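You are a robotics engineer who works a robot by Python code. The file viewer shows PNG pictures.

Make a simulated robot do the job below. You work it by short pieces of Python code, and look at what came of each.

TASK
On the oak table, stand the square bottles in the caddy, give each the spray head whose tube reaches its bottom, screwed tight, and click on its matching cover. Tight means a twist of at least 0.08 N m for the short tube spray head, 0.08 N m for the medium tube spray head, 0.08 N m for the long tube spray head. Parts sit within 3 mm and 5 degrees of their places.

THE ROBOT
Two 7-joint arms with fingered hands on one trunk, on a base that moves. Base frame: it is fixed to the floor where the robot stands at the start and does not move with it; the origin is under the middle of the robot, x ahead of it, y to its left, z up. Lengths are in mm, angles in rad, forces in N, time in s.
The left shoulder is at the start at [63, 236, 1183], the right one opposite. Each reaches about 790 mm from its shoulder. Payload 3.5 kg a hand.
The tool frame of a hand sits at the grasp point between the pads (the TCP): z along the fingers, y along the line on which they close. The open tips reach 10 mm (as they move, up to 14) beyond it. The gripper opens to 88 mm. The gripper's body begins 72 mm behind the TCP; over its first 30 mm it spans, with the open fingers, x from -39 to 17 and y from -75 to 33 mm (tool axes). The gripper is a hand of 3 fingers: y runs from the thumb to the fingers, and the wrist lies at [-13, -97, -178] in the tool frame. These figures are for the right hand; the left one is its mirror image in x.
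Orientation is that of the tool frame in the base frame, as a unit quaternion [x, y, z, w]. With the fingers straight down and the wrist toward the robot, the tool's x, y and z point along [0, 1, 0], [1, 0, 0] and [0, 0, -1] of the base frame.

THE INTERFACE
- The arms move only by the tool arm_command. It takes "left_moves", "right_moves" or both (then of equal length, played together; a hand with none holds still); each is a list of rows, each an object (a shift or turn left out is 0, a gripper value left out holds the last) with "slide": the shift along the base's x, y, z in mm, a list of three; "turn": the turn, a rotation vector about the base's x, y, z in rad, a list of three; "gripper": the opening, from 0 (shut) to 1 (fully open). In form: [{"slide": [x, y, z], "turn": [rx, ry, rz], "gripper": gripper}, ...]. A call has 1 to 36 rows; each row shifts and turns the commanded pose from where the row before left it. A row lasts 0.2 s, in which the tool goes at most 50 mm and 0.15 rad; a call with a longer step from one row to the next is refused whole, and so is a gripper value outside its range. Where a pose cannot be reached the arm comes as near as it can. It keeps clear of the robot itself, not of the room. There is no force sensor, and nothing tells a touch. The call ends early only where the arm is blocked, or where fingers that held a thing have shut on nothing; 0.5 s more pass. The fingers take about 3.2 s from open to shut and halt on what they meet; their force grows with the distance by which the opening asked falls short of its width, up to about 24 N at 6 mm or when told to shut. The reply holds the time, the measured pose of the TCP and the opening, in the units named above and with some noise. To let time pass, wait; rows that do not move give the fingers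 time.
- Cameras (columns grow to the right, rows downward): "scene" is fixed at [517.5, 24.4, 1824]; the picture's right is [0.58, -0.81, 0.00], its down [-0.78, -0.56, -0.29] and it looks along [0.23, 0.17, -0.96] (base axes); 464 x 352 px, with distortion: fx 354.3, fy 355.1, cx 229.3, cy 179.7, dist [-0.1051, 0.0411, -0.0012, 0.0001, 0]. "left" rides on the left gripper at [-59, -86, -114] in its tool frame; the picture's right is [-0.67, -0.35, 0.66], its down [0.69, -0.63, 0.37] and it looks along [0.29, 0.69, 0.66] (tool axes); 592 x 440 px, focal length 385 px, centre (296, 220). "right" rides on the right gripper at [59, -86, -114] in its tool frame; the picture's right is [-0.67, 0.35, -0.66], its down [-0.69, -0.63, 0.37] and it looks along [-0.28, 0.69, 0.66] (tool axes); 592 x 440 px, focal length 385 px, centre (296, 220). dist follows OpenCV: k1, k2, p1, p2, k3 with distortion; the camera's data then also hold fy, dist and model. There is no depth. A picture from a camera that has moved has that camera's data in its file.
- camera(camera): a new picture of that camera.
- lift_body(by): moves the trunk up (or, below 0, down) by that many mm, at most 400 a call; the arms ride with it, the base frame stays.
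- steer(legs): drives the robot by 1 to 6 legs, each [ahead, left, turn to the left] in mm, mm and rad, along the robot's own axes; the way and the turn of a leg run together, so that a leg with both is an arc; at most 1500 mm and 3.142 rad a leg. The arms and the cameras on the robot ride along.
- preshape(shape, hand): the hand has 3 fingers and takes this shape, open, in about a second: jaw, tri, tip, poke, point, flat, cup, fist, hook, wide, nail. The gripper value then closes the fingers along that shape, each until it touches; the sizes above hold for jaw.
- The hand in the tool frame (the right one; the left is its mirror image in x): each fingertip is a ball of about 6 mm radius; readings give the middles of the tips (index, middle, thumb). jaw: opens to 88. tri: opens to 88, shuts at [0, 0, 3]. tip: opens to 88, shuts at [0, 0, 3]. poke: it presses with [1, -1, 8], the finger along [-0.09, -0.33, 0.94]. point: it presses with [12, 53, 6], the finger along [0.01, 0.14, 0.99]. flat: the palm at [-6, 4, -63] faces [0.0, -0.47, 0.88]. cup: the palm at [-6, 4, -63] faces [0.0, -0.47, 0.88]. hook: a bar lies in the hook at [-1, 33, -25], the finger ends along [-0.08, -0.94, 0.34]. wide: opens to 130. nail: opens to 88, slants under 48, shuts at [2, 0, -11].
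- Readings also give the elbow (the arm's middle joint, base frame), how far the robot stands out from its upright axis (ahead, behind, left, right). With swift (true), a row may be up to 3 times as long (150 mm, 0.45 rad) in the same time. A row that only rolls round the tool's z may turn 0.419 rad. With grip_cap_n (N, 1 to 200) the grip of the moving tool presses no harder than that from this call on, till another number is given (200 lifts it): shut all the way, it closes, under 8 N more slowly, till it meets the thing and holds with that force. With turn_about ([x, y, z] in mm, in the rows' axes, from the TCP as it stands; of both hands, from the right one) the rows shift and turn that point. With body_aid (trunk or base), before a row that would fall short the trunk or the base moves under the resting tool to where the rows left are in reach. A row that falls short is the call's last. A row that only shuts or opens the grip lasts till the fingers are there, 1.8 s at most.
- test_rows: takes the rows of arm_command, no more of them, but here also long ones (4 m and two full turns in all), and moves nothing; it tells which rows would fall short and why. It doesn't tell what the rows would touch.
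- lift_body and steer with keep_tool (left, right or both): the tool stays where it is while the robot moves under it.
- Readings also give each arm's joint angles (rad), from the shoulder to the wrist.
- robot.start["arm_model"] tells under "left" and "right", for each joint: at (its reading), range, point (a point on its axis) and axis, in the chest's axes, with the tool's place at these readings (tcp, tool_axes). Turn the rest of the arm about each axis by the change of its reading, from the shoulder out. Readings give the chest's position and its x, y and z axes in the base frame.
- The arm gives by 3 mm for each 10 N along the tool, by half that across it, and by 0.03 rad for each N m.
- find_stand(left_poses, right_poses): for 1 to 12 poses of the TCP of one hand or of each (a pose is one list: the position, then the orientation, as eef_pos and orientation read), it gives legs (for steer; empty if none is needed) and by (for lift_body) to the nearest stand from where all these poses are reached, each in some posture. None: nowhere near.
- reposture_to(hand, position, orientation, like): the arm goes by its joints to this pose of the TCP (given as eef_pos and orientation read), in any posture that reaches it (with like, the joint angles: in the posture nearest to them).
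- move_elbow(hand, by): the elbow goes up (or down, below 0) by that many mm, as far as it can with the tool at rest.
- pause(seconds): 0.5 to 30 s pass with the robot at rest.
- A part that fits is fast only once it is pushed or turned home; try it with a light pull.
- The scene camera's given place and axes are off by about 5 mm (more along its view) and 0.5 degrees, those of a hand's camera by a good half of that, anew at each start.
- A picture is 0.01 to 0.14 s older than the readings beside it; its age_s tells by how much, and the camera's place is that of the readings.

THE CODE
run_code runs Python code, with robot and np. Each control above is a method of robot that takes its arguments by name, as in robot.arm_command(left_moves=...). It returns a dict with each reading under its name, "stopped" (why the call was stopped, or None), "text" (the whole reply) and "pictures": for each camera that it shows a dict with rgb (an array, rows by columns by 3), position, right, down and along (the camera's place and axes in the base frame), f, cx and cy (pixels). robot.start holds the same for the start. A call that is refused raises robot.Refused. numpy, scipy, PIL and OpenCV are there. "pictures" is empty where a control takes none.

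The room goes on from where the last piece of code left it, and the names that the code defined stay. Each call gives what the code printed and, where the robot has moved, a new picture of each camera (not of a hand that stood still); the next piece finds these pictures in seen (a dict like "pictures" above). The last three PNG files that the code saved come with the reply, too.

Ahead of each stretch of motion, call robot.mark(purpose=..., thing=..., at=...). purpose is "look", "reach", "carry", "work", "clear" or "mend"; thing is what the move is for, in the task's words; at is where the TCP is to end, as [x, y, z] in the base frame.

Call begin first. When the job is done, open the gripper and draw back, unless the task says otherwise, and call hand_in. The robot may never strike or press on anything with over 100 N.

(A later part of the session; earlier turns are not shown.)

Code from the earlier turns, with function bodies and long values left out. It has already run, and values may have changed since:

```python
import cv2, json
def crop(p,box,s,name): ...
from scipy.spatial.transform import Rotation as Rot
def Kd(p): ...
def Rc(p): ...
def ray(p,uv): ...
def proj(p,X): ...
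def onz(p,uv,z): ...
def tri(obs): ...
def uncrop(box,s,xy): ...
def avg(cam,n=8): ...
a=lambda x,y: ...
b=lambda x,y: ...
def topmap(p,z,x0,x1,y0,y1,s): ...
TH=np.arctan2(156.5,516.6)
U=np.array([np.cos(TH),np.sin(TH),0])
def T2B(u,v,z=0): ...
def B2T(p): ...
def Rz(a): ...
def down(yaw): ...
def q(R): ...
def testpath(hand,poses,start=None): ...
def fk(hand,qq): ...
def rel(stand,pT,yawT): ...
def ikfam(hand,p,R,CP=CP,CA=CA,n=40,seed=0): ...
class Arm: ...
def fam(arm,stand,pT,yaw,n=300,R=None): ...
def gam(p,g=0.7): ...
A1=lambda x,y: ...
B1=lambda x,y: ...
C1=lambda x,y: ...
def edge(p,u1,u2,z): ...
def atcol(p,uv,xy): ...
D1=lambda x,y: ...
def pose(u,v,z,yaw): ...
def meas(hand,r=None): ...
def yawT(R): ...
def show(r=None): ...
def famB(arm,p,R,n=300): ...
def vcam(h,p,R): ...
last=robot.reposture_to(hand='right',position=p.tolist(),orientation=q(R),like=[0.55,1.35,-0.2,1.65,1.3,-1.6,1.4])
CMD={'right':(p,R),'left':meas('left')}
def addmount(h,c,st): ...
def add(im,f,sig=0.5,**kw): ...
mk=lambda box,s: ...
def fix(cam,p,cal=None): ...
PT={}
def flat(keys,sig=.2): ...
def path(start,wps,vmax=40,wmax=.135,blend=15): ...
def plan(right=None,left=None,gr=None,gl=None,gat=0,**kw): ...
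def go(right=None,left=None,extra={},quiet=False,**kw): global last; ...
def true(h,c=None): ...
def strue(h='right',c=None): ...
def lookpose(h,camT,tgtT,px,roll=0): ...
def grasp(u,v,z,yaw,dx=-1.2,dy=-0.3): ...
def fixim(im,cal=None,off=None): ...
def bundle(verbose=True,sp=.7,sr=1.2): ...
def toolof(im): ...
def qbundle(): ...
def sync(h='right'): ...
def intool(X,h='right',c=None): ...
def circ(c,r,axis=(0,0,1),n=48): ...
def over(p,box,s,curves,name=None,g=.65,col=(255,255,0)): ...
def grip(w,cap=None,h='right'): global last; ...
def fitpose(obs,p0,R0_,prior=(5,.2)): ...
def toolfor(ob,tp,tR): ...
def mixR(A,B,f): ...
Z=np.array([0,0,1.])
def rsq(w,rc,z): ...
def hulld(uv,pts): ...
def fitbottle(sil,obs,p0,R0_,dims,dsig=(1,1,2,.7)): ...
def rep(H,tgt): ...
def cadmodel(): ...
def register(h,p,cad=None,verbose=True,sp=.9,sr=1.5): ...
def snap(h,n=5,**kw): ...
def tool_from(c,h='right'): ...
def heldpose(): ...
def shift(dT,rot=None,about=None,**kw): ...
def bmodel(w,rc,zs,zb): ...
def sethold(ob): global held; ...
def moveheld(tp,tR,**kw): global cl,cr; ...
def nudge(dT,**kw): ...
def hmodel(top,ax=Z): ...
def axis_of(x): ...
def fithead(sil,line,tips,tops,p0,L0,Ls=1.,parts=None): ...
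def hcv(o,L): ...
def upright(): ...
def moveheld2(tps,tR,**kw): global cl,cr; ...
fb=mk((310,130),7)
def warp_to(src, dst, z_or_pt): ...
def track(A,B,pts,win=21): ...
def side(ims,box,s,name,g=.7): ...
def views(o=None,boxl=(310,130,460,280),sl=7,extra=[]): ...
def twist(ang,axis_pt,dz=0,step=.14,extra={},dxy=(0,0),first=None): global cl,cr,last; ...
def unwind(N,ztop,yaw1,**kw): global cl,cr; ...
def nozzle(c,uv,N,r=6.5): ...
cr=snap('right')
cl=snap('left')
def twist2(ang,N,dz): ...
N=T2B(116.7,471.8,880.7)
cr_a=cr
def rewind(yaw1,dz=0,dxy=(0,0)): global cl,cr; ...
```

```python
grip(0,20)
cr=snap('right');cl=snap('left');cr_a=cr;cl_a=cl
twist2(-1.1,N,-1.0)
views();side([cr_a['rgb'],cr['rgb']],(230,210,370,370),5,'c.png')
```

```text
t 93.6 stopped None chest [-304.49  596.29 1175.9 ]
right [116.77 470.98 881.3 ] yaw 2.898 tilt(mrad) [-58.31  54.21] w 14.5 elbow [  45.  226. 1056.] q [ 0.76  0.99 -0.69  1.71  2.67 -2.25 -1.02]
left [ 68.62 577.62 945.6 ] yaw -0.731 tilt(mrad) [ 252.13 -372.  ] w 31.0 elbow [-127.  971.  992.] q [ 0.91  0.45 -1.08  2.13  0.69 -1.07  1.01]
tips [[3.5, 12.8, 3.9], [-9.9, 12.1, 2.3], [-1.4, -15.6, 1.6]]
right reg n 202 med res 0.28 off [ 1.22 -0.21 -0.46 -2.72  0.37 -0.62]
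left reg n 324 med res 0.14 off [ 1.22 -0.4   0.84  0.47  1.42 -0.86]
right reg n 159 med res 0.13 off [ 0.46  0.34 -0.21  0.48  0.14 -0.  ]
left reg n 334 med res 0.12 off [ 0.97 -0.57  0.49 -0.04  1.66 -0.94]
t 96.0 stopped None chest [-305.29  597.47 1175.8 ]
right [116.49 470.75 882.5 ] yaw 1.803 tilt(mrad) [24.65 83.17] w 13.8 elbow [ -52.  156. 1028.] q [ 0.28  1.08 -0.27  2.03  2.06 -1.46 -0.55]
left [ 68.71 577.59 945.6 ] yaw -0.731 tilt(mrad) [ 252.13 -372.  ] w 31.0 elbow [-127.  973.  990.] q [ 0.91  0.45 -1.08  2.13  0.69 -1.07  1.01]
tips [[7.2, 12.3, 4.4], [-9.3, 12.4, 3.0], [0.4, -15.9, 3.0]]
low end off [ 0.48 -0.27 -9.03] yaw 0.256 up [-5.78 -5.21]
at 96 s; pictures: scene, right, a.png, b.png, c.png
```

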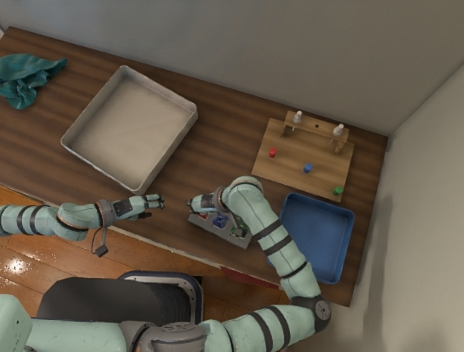

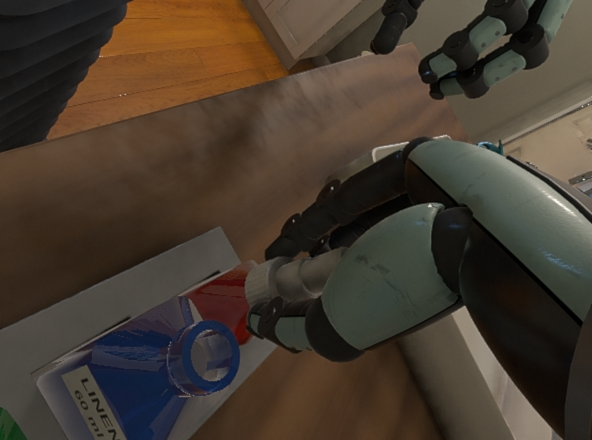

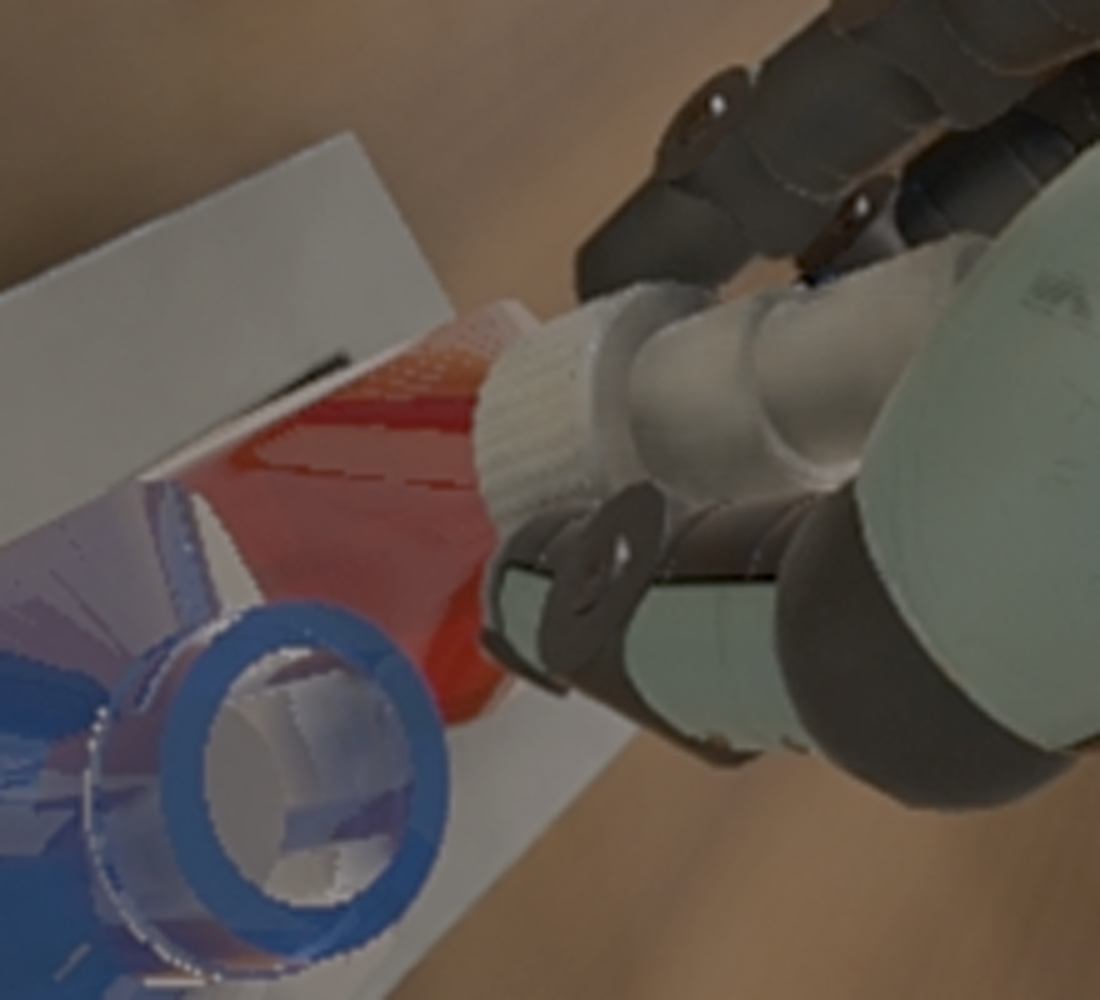

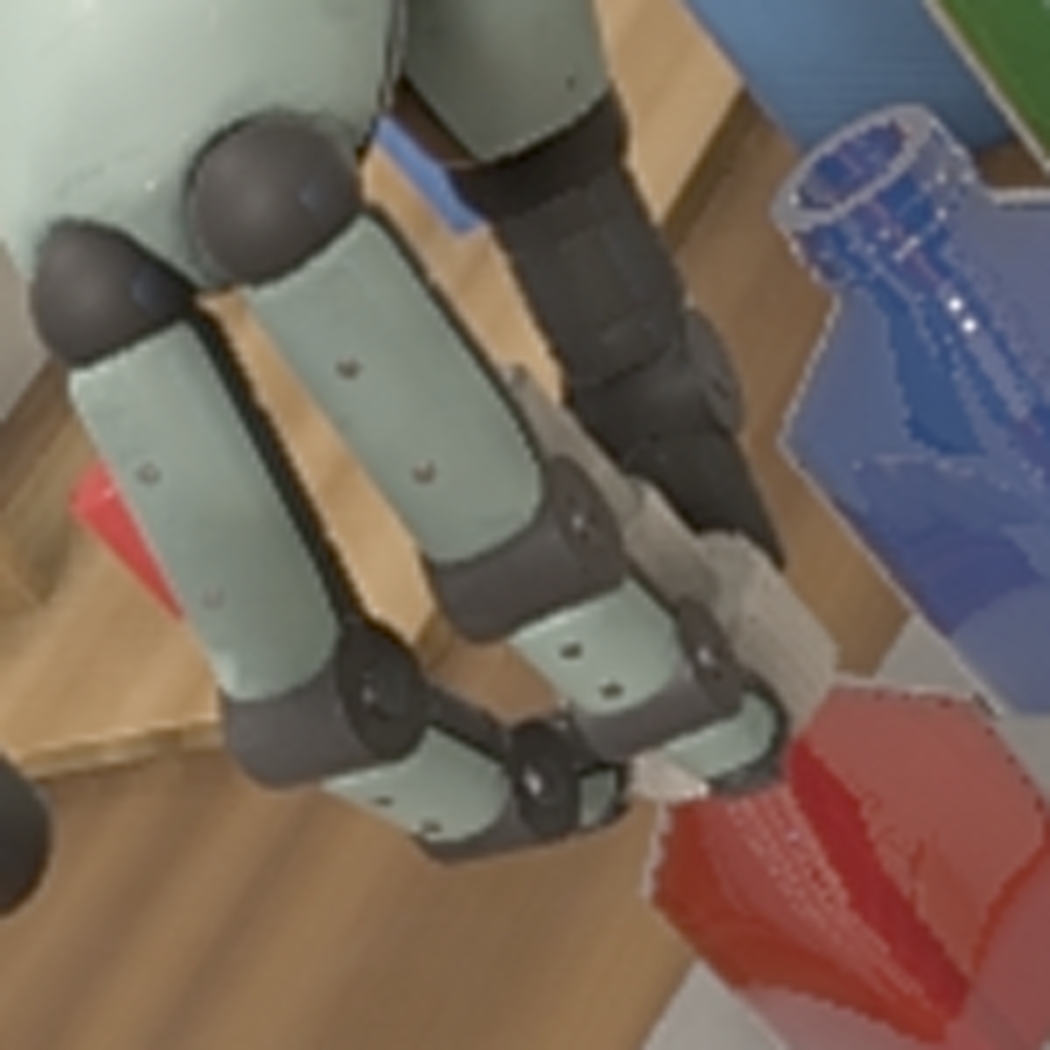

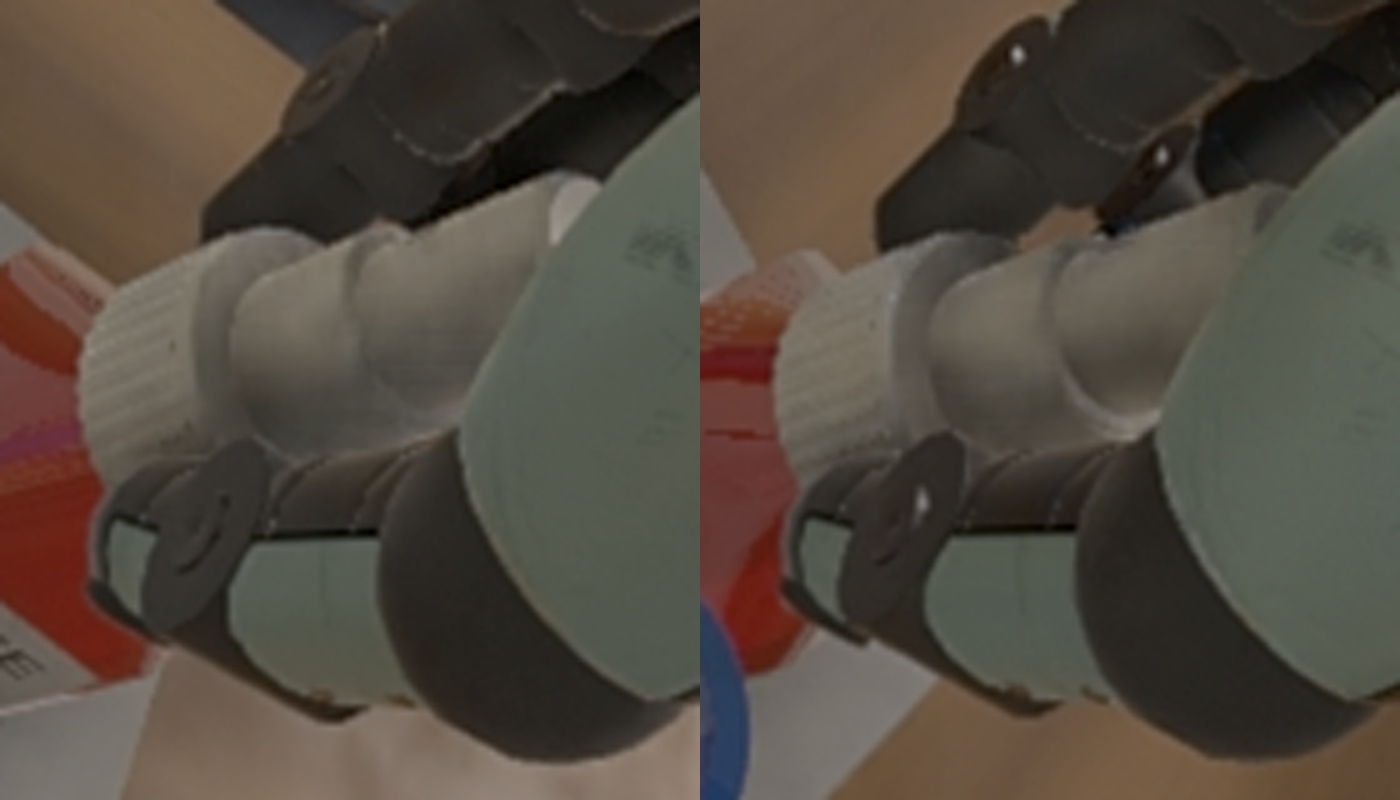

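```python
def unroll(c,top,ax=Z,r=12.,z0=-42,z1=-31,n=720):
    t=np.linspace(-np.pi,np.pi,n,endpoint=False)+TH; zz=np.linspace(z1,z0,int(abs(z1-z0)*8)); R=Rot.align_vectors([ax],[Z])[0].as_matrix()
    X=np.stack(np.broadcast_arrays(r*np.cos(t)[None],r*np.sin(t)[None],zz[:,None]),-1)@R.T+top
    uv=proj(c,X.reshape(-1,3)).reshape(len(zz),n,2).astype(np.float32); im=cv2.remap(c['rgb'],uv[...,0],uv[...,1],cv2.INTER_CUBIC)
    d=c['position']-top; im[:,np.cos(t-np.arctan2(d[1],d[0]))<.08]=0; return im
cr_b=cr;cl_b=cl
o=heldpose()
twist(-.55,T2B(116.7,471.8,880),dz=-.3,step=.1,extra={'grip_cap_n':200},first={'gripper':0.})
views();side([cr_b['rgb'],cr['rgb']],(230,210,370,370),5,'c.png')
```

```text
t 97.9 stopped None chest [-305.7  597.5 1175.7]
right [116.87 470.63 881.2 ] yaw 1.246 tilt(mrad) [60.62 58.21] w 13.0 elbow [ -90.  144. 1014.] q [ 0.09  1.04 -0.17  2.25  1.54 -1.24  0.04]
left [ 68.68 577.49 945.6 ] yaw -0.732 tilt(mrad) [ 249.5  -370.69] w 31.0 elbow [-122.  973.  990.] q [ 0.91  0.45 -1.08  2.13  0.69 -1.07  1.01]
tips [[4.8, 11.7, 3.4], [-9.3, 11.1, 2.9], [2.1, -15.8, 3.1]]
right reg n 146 med res 0.15 off [ 1.61  0.03  1.16  0.93 -0.92 -2.15]
left reg n 335 med res 0.12 off [ 1.09 -0.57  0.63 -0.17  1.72 -0.82]
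tool [117.49 472.01 881.52] wanted [116.49 470.97 881.88]
at 98 s; pictures: scene, right, a.png, b.png, c.png
```

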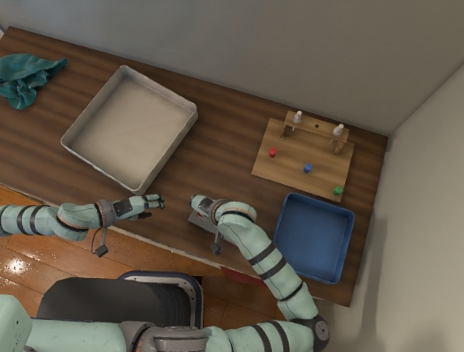

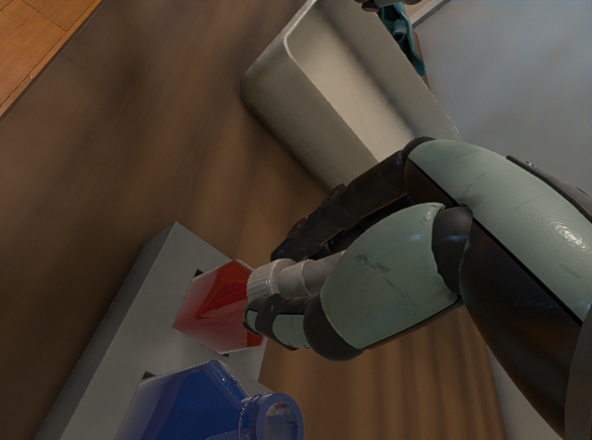

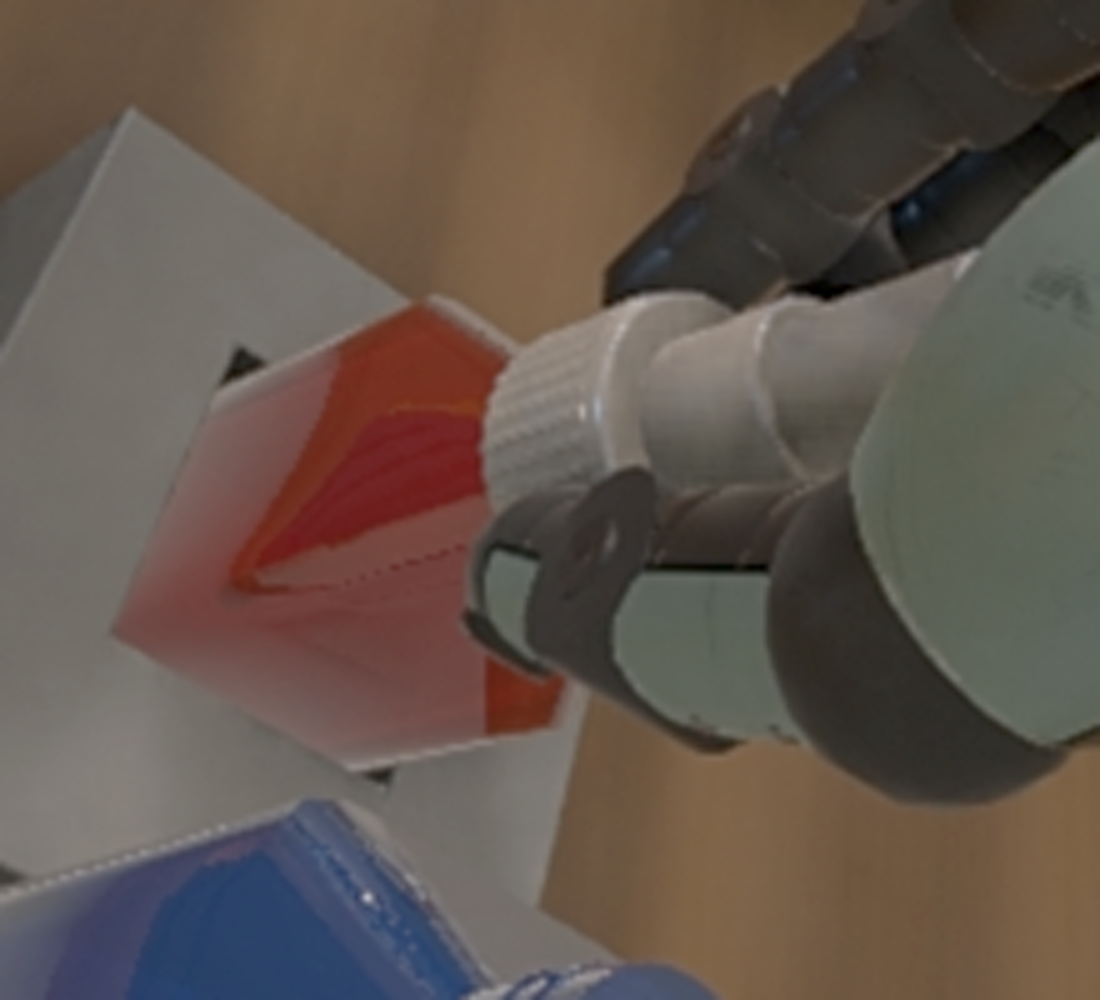

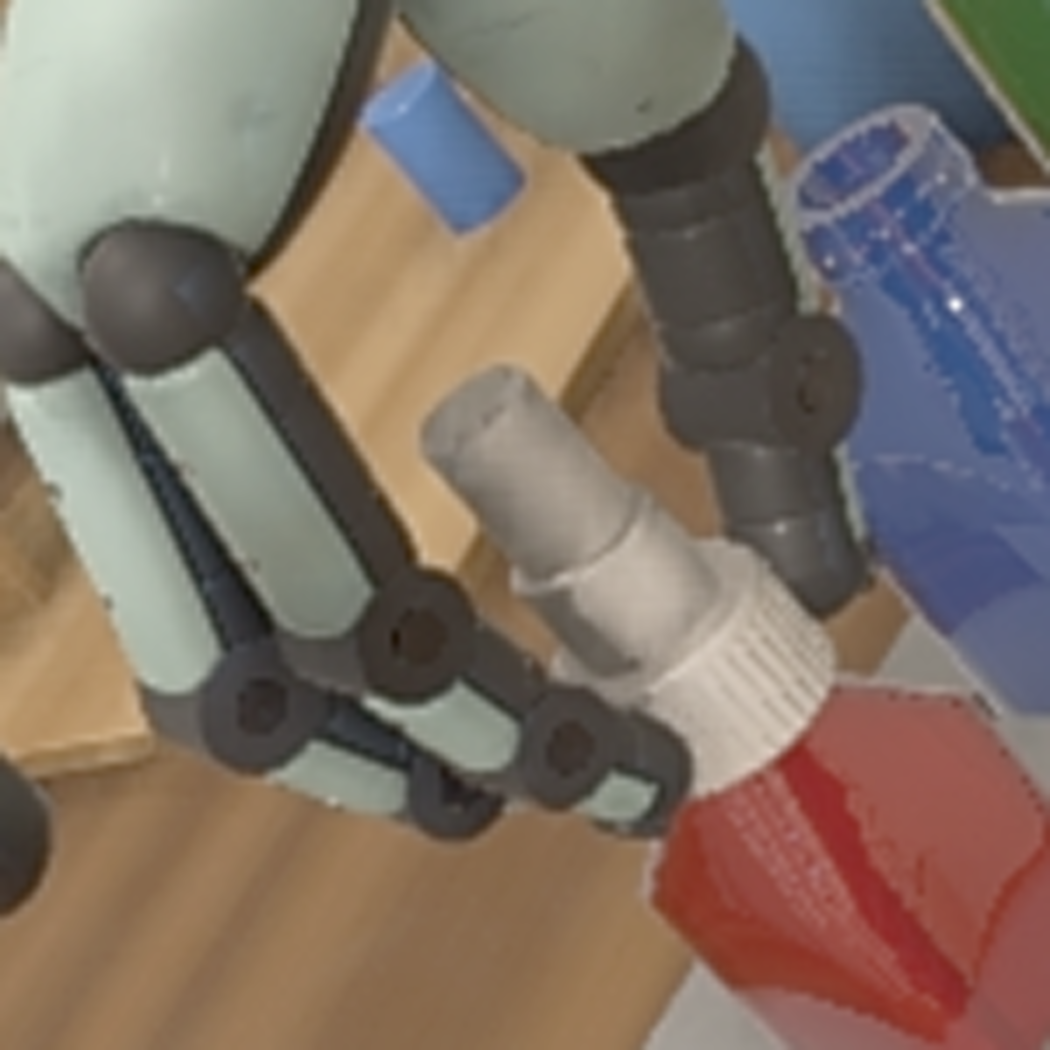

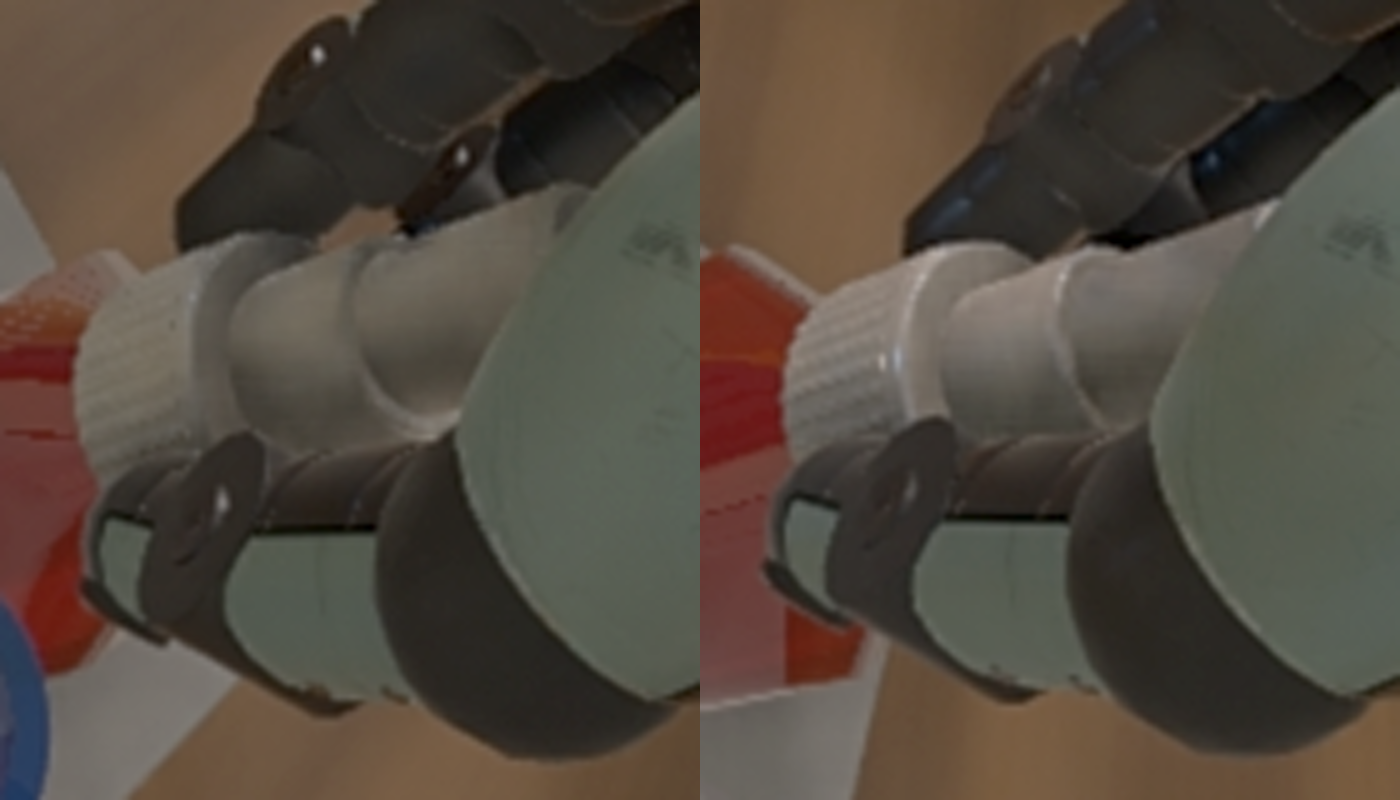

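```python
HAX=np.array([-.02,.055,-1]);HAX/=np.linalg.norm(HAX);HTOP=np.array([-1.3,1.2,-31.5])
def hgrasp(top,yaw,up=0,ax=HAX,t=HTOP):
    R=down(TH+yaw); R=Rot.align_vectors([Z],[R@ax])[0].as_matrix()@R; return top+up*Z-R@t,R
robot.mark(purpose='clear',thing='short tube spray head',at=(tool_from(cr)[0]+55*Z).tolist())
grip(37)
tg=hgrasp(PT['h1'],-.1,48)
robot.mark(purpose='reach',thing='medium tube spray head',at=(tg[0]-48*Z).tolist())
p,R=tool_from(cr);CMD['right']=(p,R)
go(right=[(p+58*Z,R),(tg[0]+10*Z-25*U,tg[1]),tg],blend=9)
strue()
r15=avg('right');l15=snap('left')
over(fix('right',r15),(120,180,400,400),4,hmodel(PT['h1']),'a.png');over(l15,(350,130,500,310),6,hmodel(T2B(116.7,471.8,914.5)),'b.png');
```

```text
t 99.2 stopped None chest [-305.38  597.5  1175.7 ]
right [116.2  471.88 880.7 ] yaw 1.248 tilt(mrad) [58.66 58.88] w 35.4 elbow [ -90.  144. 1014.] q [ 0.09  1.04 -0.17  2.24  1.54 -1.24  0.04]
left [ 68.71 577.59 945.6 ] yaw -0.731 tilt(mrad) [ 250.29 -372.56] w 31.0 elbow [-127.  974.  992.] q [ 0.91  0.45 -1.08  2.13  0.69 -1.07  1.01]
tips [[4.7, 25.3, 3.4], [-9.5, 24.9, 4.2], [-0.4, -26.3, 2.4]]
t 102.7 stopped None chest [-304.23  596.84 1176.7 ]
right [445.29 298.21 966.7 ] yaw -0.102 tilt(mrad) [ 52.09 -27.78] w 35.7 elbow [  62.  235. 1088.] q [ 0.88  1.   -0.31  1.12  1.12 -1.4   0.85]
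left [ 68.4  577.26 945.7 ] yaw -0.734 tilt(mrad) [ 249.68 -372.8 ] w 31.0 elbow [-127.  974.  992.] q [ 0.91  0.45 -1.08  2.13  0.69 -1.07  1.01]
tips [[4.7, 25.3, 3.4], [-9.5, 24.9, 4.2], [0.6, -24.6, 3.4]]
right cam-derived [445.07 298.62 965.3 ] yaw -0.103 tilt [ 54.42 -27.28] cmd [445.74 299.94 968.02]
left reg n 334 med res 0.11 off [ 0.95 -0.62  0.28  0.05  1.72 -0.96]
at 103 s; pictures: scene, right, a.png, b.png
```

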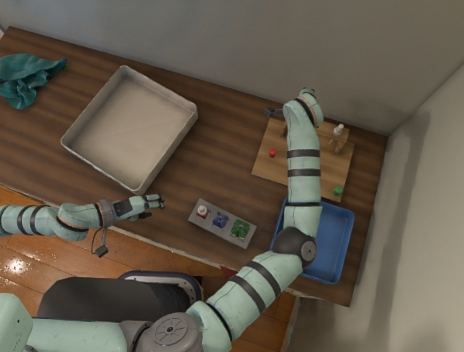

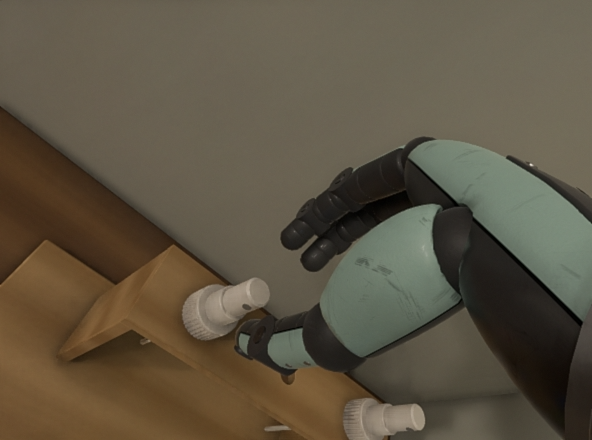

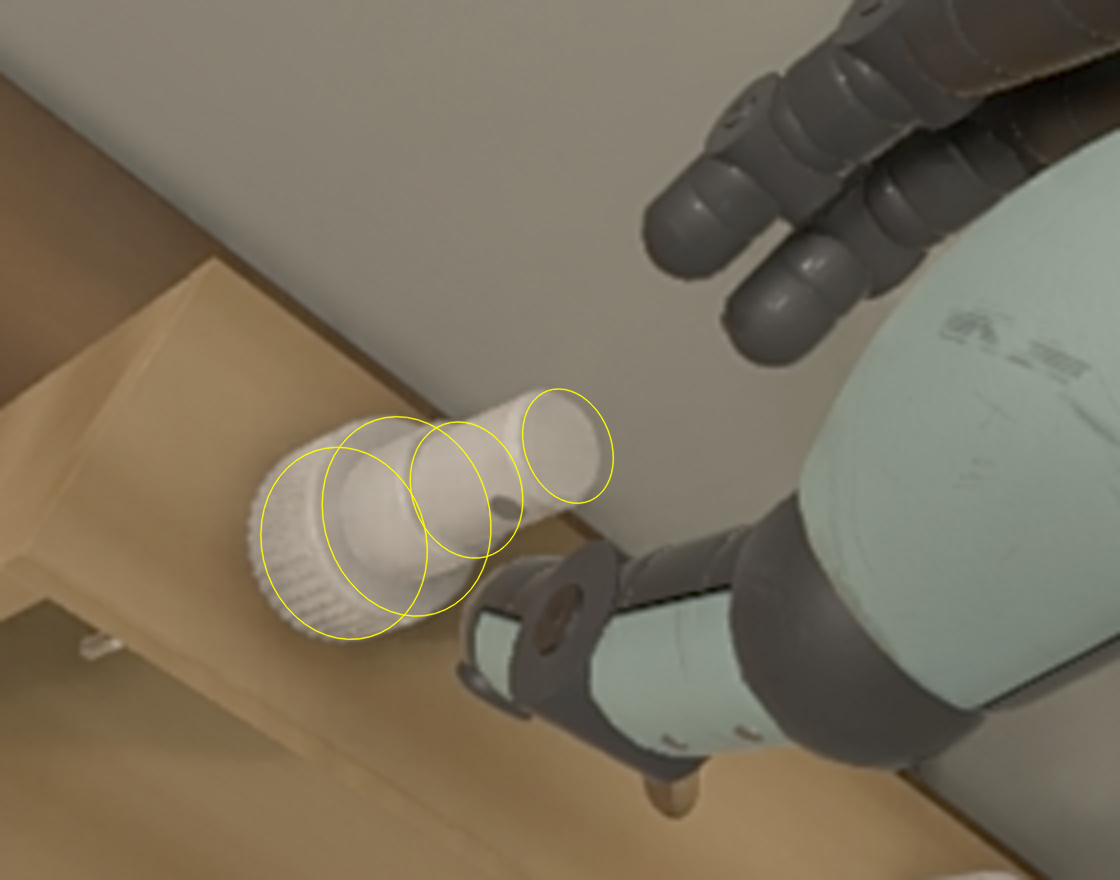

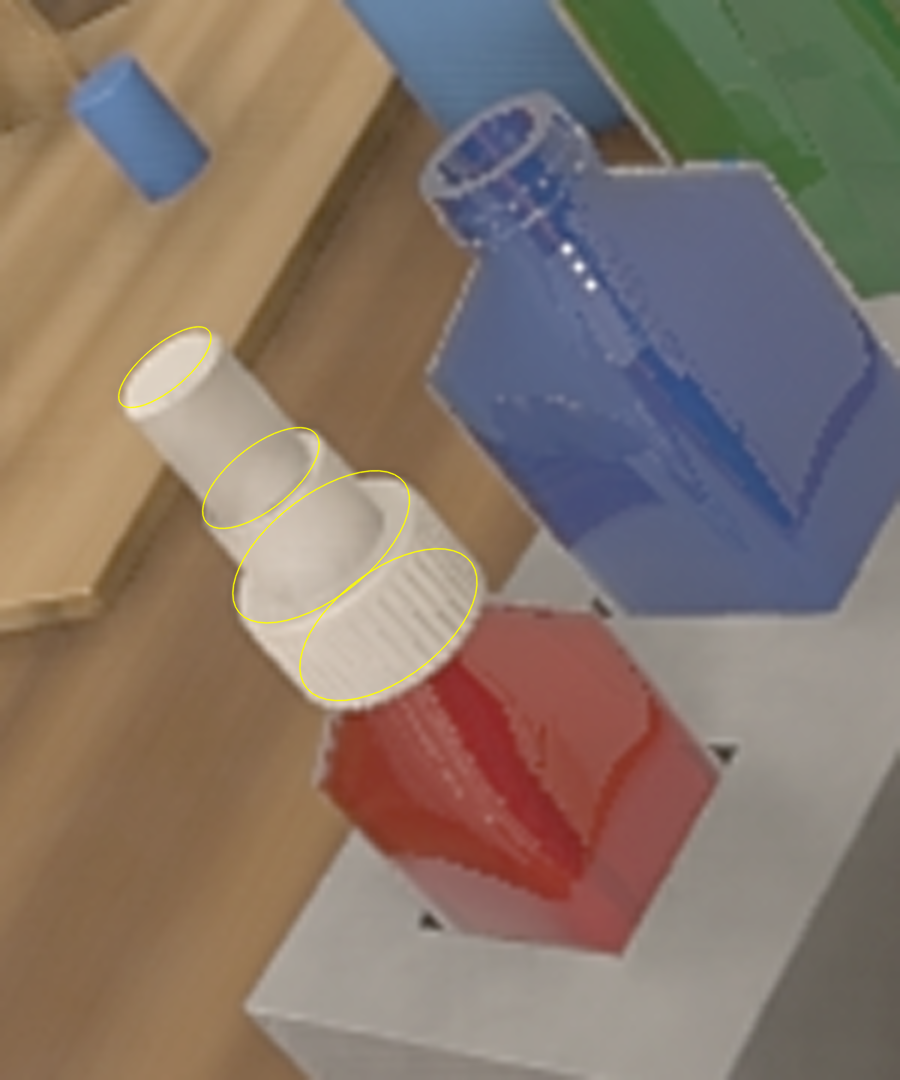

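```python
def cam_by_point(p,X,uv):
    # shift the camera sideways so that the known point X falls on pixel uv
    c=fix('right',p); o_,v_=ray(c,uv); c['position']=c['position']+(X-(o_+v_*((X-o_)@v_))); return c
c15=cam_by_point(r15,PT['h1'],mk((120,180),4)(558,447)); p,R=tool_from(c15); print(B2T(p))
CMD['right']=(p,R); go(right=[hgrasp(PT['h1'],-.1)],vmax=14)
r16=avg('right');l16=snap('left')
c0=fix('right',vcam('right',np.zeros(3),np.eye(3)))
def intoolview(p): d=dict(c0);d['rgb']=p['rgb'];return d
over(intoolview(r16),(150,180,400,400),4.5,hmodel(HTOP,HAX),'a.png')
crop(gam(l15,.8),(395,220,480,300),13,'b.png')
over(l16,(230,90,350,210),6,[],'c.png');
```

```text
[445.57 297.93 966.05]
t 104.5 stopped None chest [-303.85  597.04 1176.7 ]
right [444.88 300.32 922.7 ] yaw -0.092 tilt(mrad) [ 50.58 -28.64] w 35.7 elbow [  57.  235. 1070.] q [ 0.83  0.96 -0.33  1.09  1.06 -1.28  0.81]
left [ 68.81 577.56 945.5 ] yaw -0.729 tilt(mrad) [ 250.49 -372.16] w 31.0 elbow [-127.  974.  992.] q [ 0.91  0.45 -1.08  2.13  0.69 -1.07  1.01]
tips [[4.7, 25.3, 3.4], [-9.5, 24.9, 4.2], [0.6, -24.6, 3.4]]
left reg n 332 med res 0.11 off [ 0.91 -0.44  0.38 -0.03  1.54 -1.19]
at 104 s; pictures: scene, right, a.png, b.png, c.png
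```

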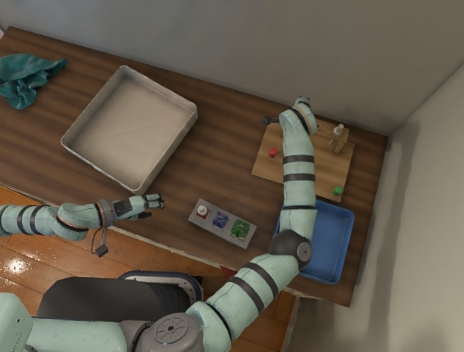

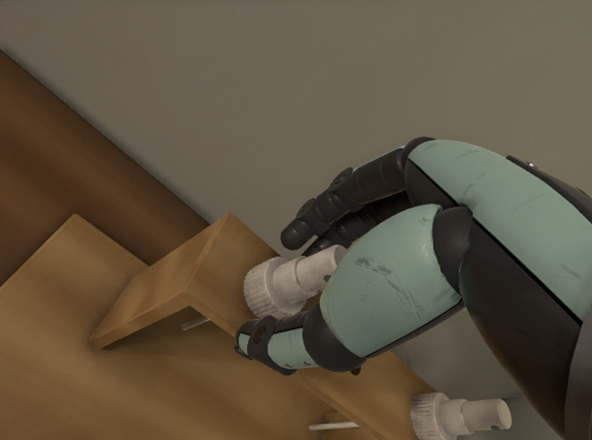

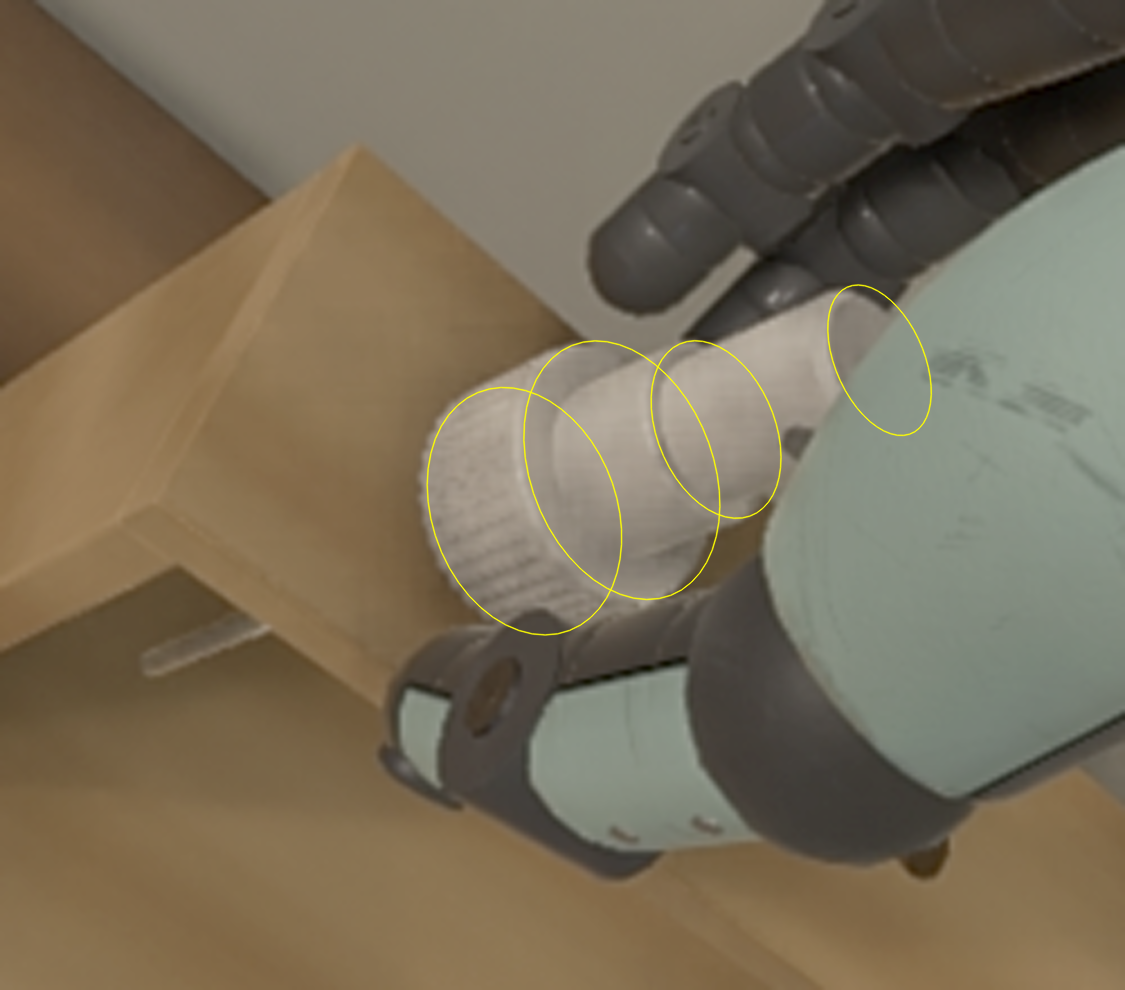

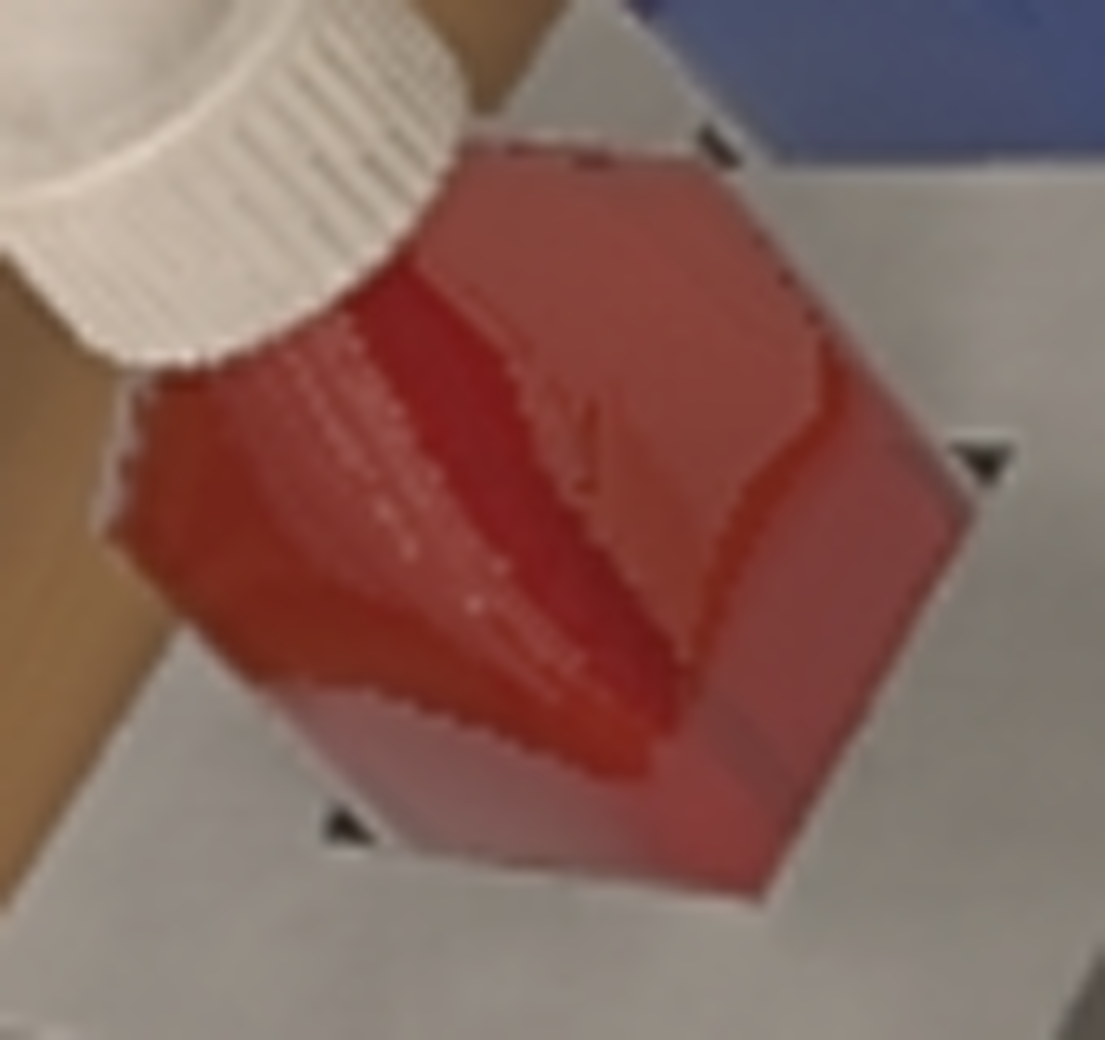

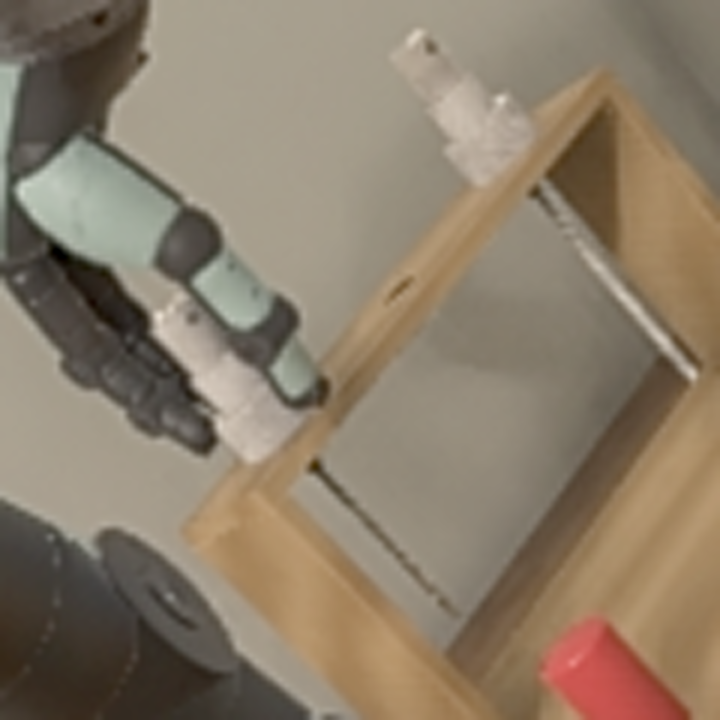

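```python
grip(0,14)
r17=avg('right',3);over(intoolview(r17),(150,180,400,400),3.5,hmodel(HTOP,HAX),'c.png')
NRED=N.copy(); N=T2B(108.4,417.6,896.5); L=112.3
assert 12<last['right_gripper_width']<22
robot.mark(purpose='carry',thing='medium tube spray head',at=hgrasp(N+37*Z,2.9)[0].tolist())
p,R=CMD['right'];go(right=[(p+79*Z,R)],vmax=17,quiet=True)
p,R=CMD['right']
for y1 in (3.0,2.9,2.8,2.7,2.6,2.5):
    tg=hgrasp(N+(L+9)*Z,y1)
    try:
        go(right=[(p+14*Z-40*U,mixR(R,Rz(2)@R,.04)),(T2B(190,405,1012),Rz(y1-.55)@R),(tg[0]+12*Z,tg[1]),tg],blend=12);print(y1);break
    except RuntimeError as ex:
        print(y1,str(ex)[:140])
        if 'stopped' in str(ex): raise
cr=snap('right');cl=snap('left')
crop(gam(cr,.6),(130,200,370,440),5,'a.png');crop(gam(cl,.7),(290,10,470,200),6,'b.png')
```

```text
t 106.0 stopped None chest [-303.95  597.07 1176.7 ]
right [444.88 300.32 922.8 ] yaw -0.094 tilt(mrad) [ 50.53 -28.67] w 18.2 elbow [  57.  235. 1070.] q [ 0.83  0.96 -0.33  1.09  1.06 -1.28  0.81]
left [ 68.81 577.56 945.6 ] yaw -0.729 tilt(mrad) [ 250.49 -372.16] w 31.0 elbow [-127.  974.  992.] q [ 0.91  0.45 -1.08  2.13  0.69 -1.07  1.01]
tips [[4.4, 14.9, 3.0], [-9.9, 12.8, 2.8], [-0.3, -15.0, 1.9]]
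3.0 right hand would fall short: row 19, 20, 21, 22, 23, 24 (row 19: joint 5 at its end (1 is at the shoulder); short by 6.0 mm and 0.052 rad; a
2.9 right hand would fall short: row 19, 20, 21, 22, 23 (row 19: joint 5 at its end (1 is at the shoulder); short by 6.0 mm and 0.052 rad; anoth
2.8 right hand would fall short: row 20, 21, 22, 23 (row 20: joint 5 at its end (1 is at the shoulder); short by 7.0 mm and 0.052 rad; another p
2.7 right hand would fall short: row 20, 21, 22 (row 20: joint 5 at its end (1 is at the shoulder); short by 6.0 mm and 0.052 rad; another postu
2.6 right hand would fall short: row 21 (row 21: joint 5 at its end (1 is at the shoulder); short by 15.0 mm and 0.122 rad; another posture of t
t 113.0 stopped None chest [-304.39  596.99 1176.3 ]
right [104.85 416.8  986.9 ] yaw 2.505 tilt(mrad) [-37.2   48.74] w 16.4 elbow [  -1.  153. 1114.] q [ 0.61  1.3  -0.37  1.92  2.85 -2.1  -0.76]
left [ 68.81 577.56 945.5 ] yaw -0.729 tilt(mrad) [ 250.49 -372.16] w 31.0 elbow [-125.  974.  993.] q [ 0.91  0.45 -1.08  2.13  0.69 -1.07  1.01]
tips [[4.4, 14.9, 3.0], [-9.2, 11.4, 3.2], [-0.3, -15.0, 1.9]]
2.5
right reg n 260 med res 0.24 off [ 0.08  0.61  0.14  0.47 -0.36 -1.99]
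left reg n 336 med res 0.11 off [ 0.98 -0.43  0.4  -0.01  1.49 -1.32]
at 113 s; pictures: scene, right, c.png, a.png, b.png
```

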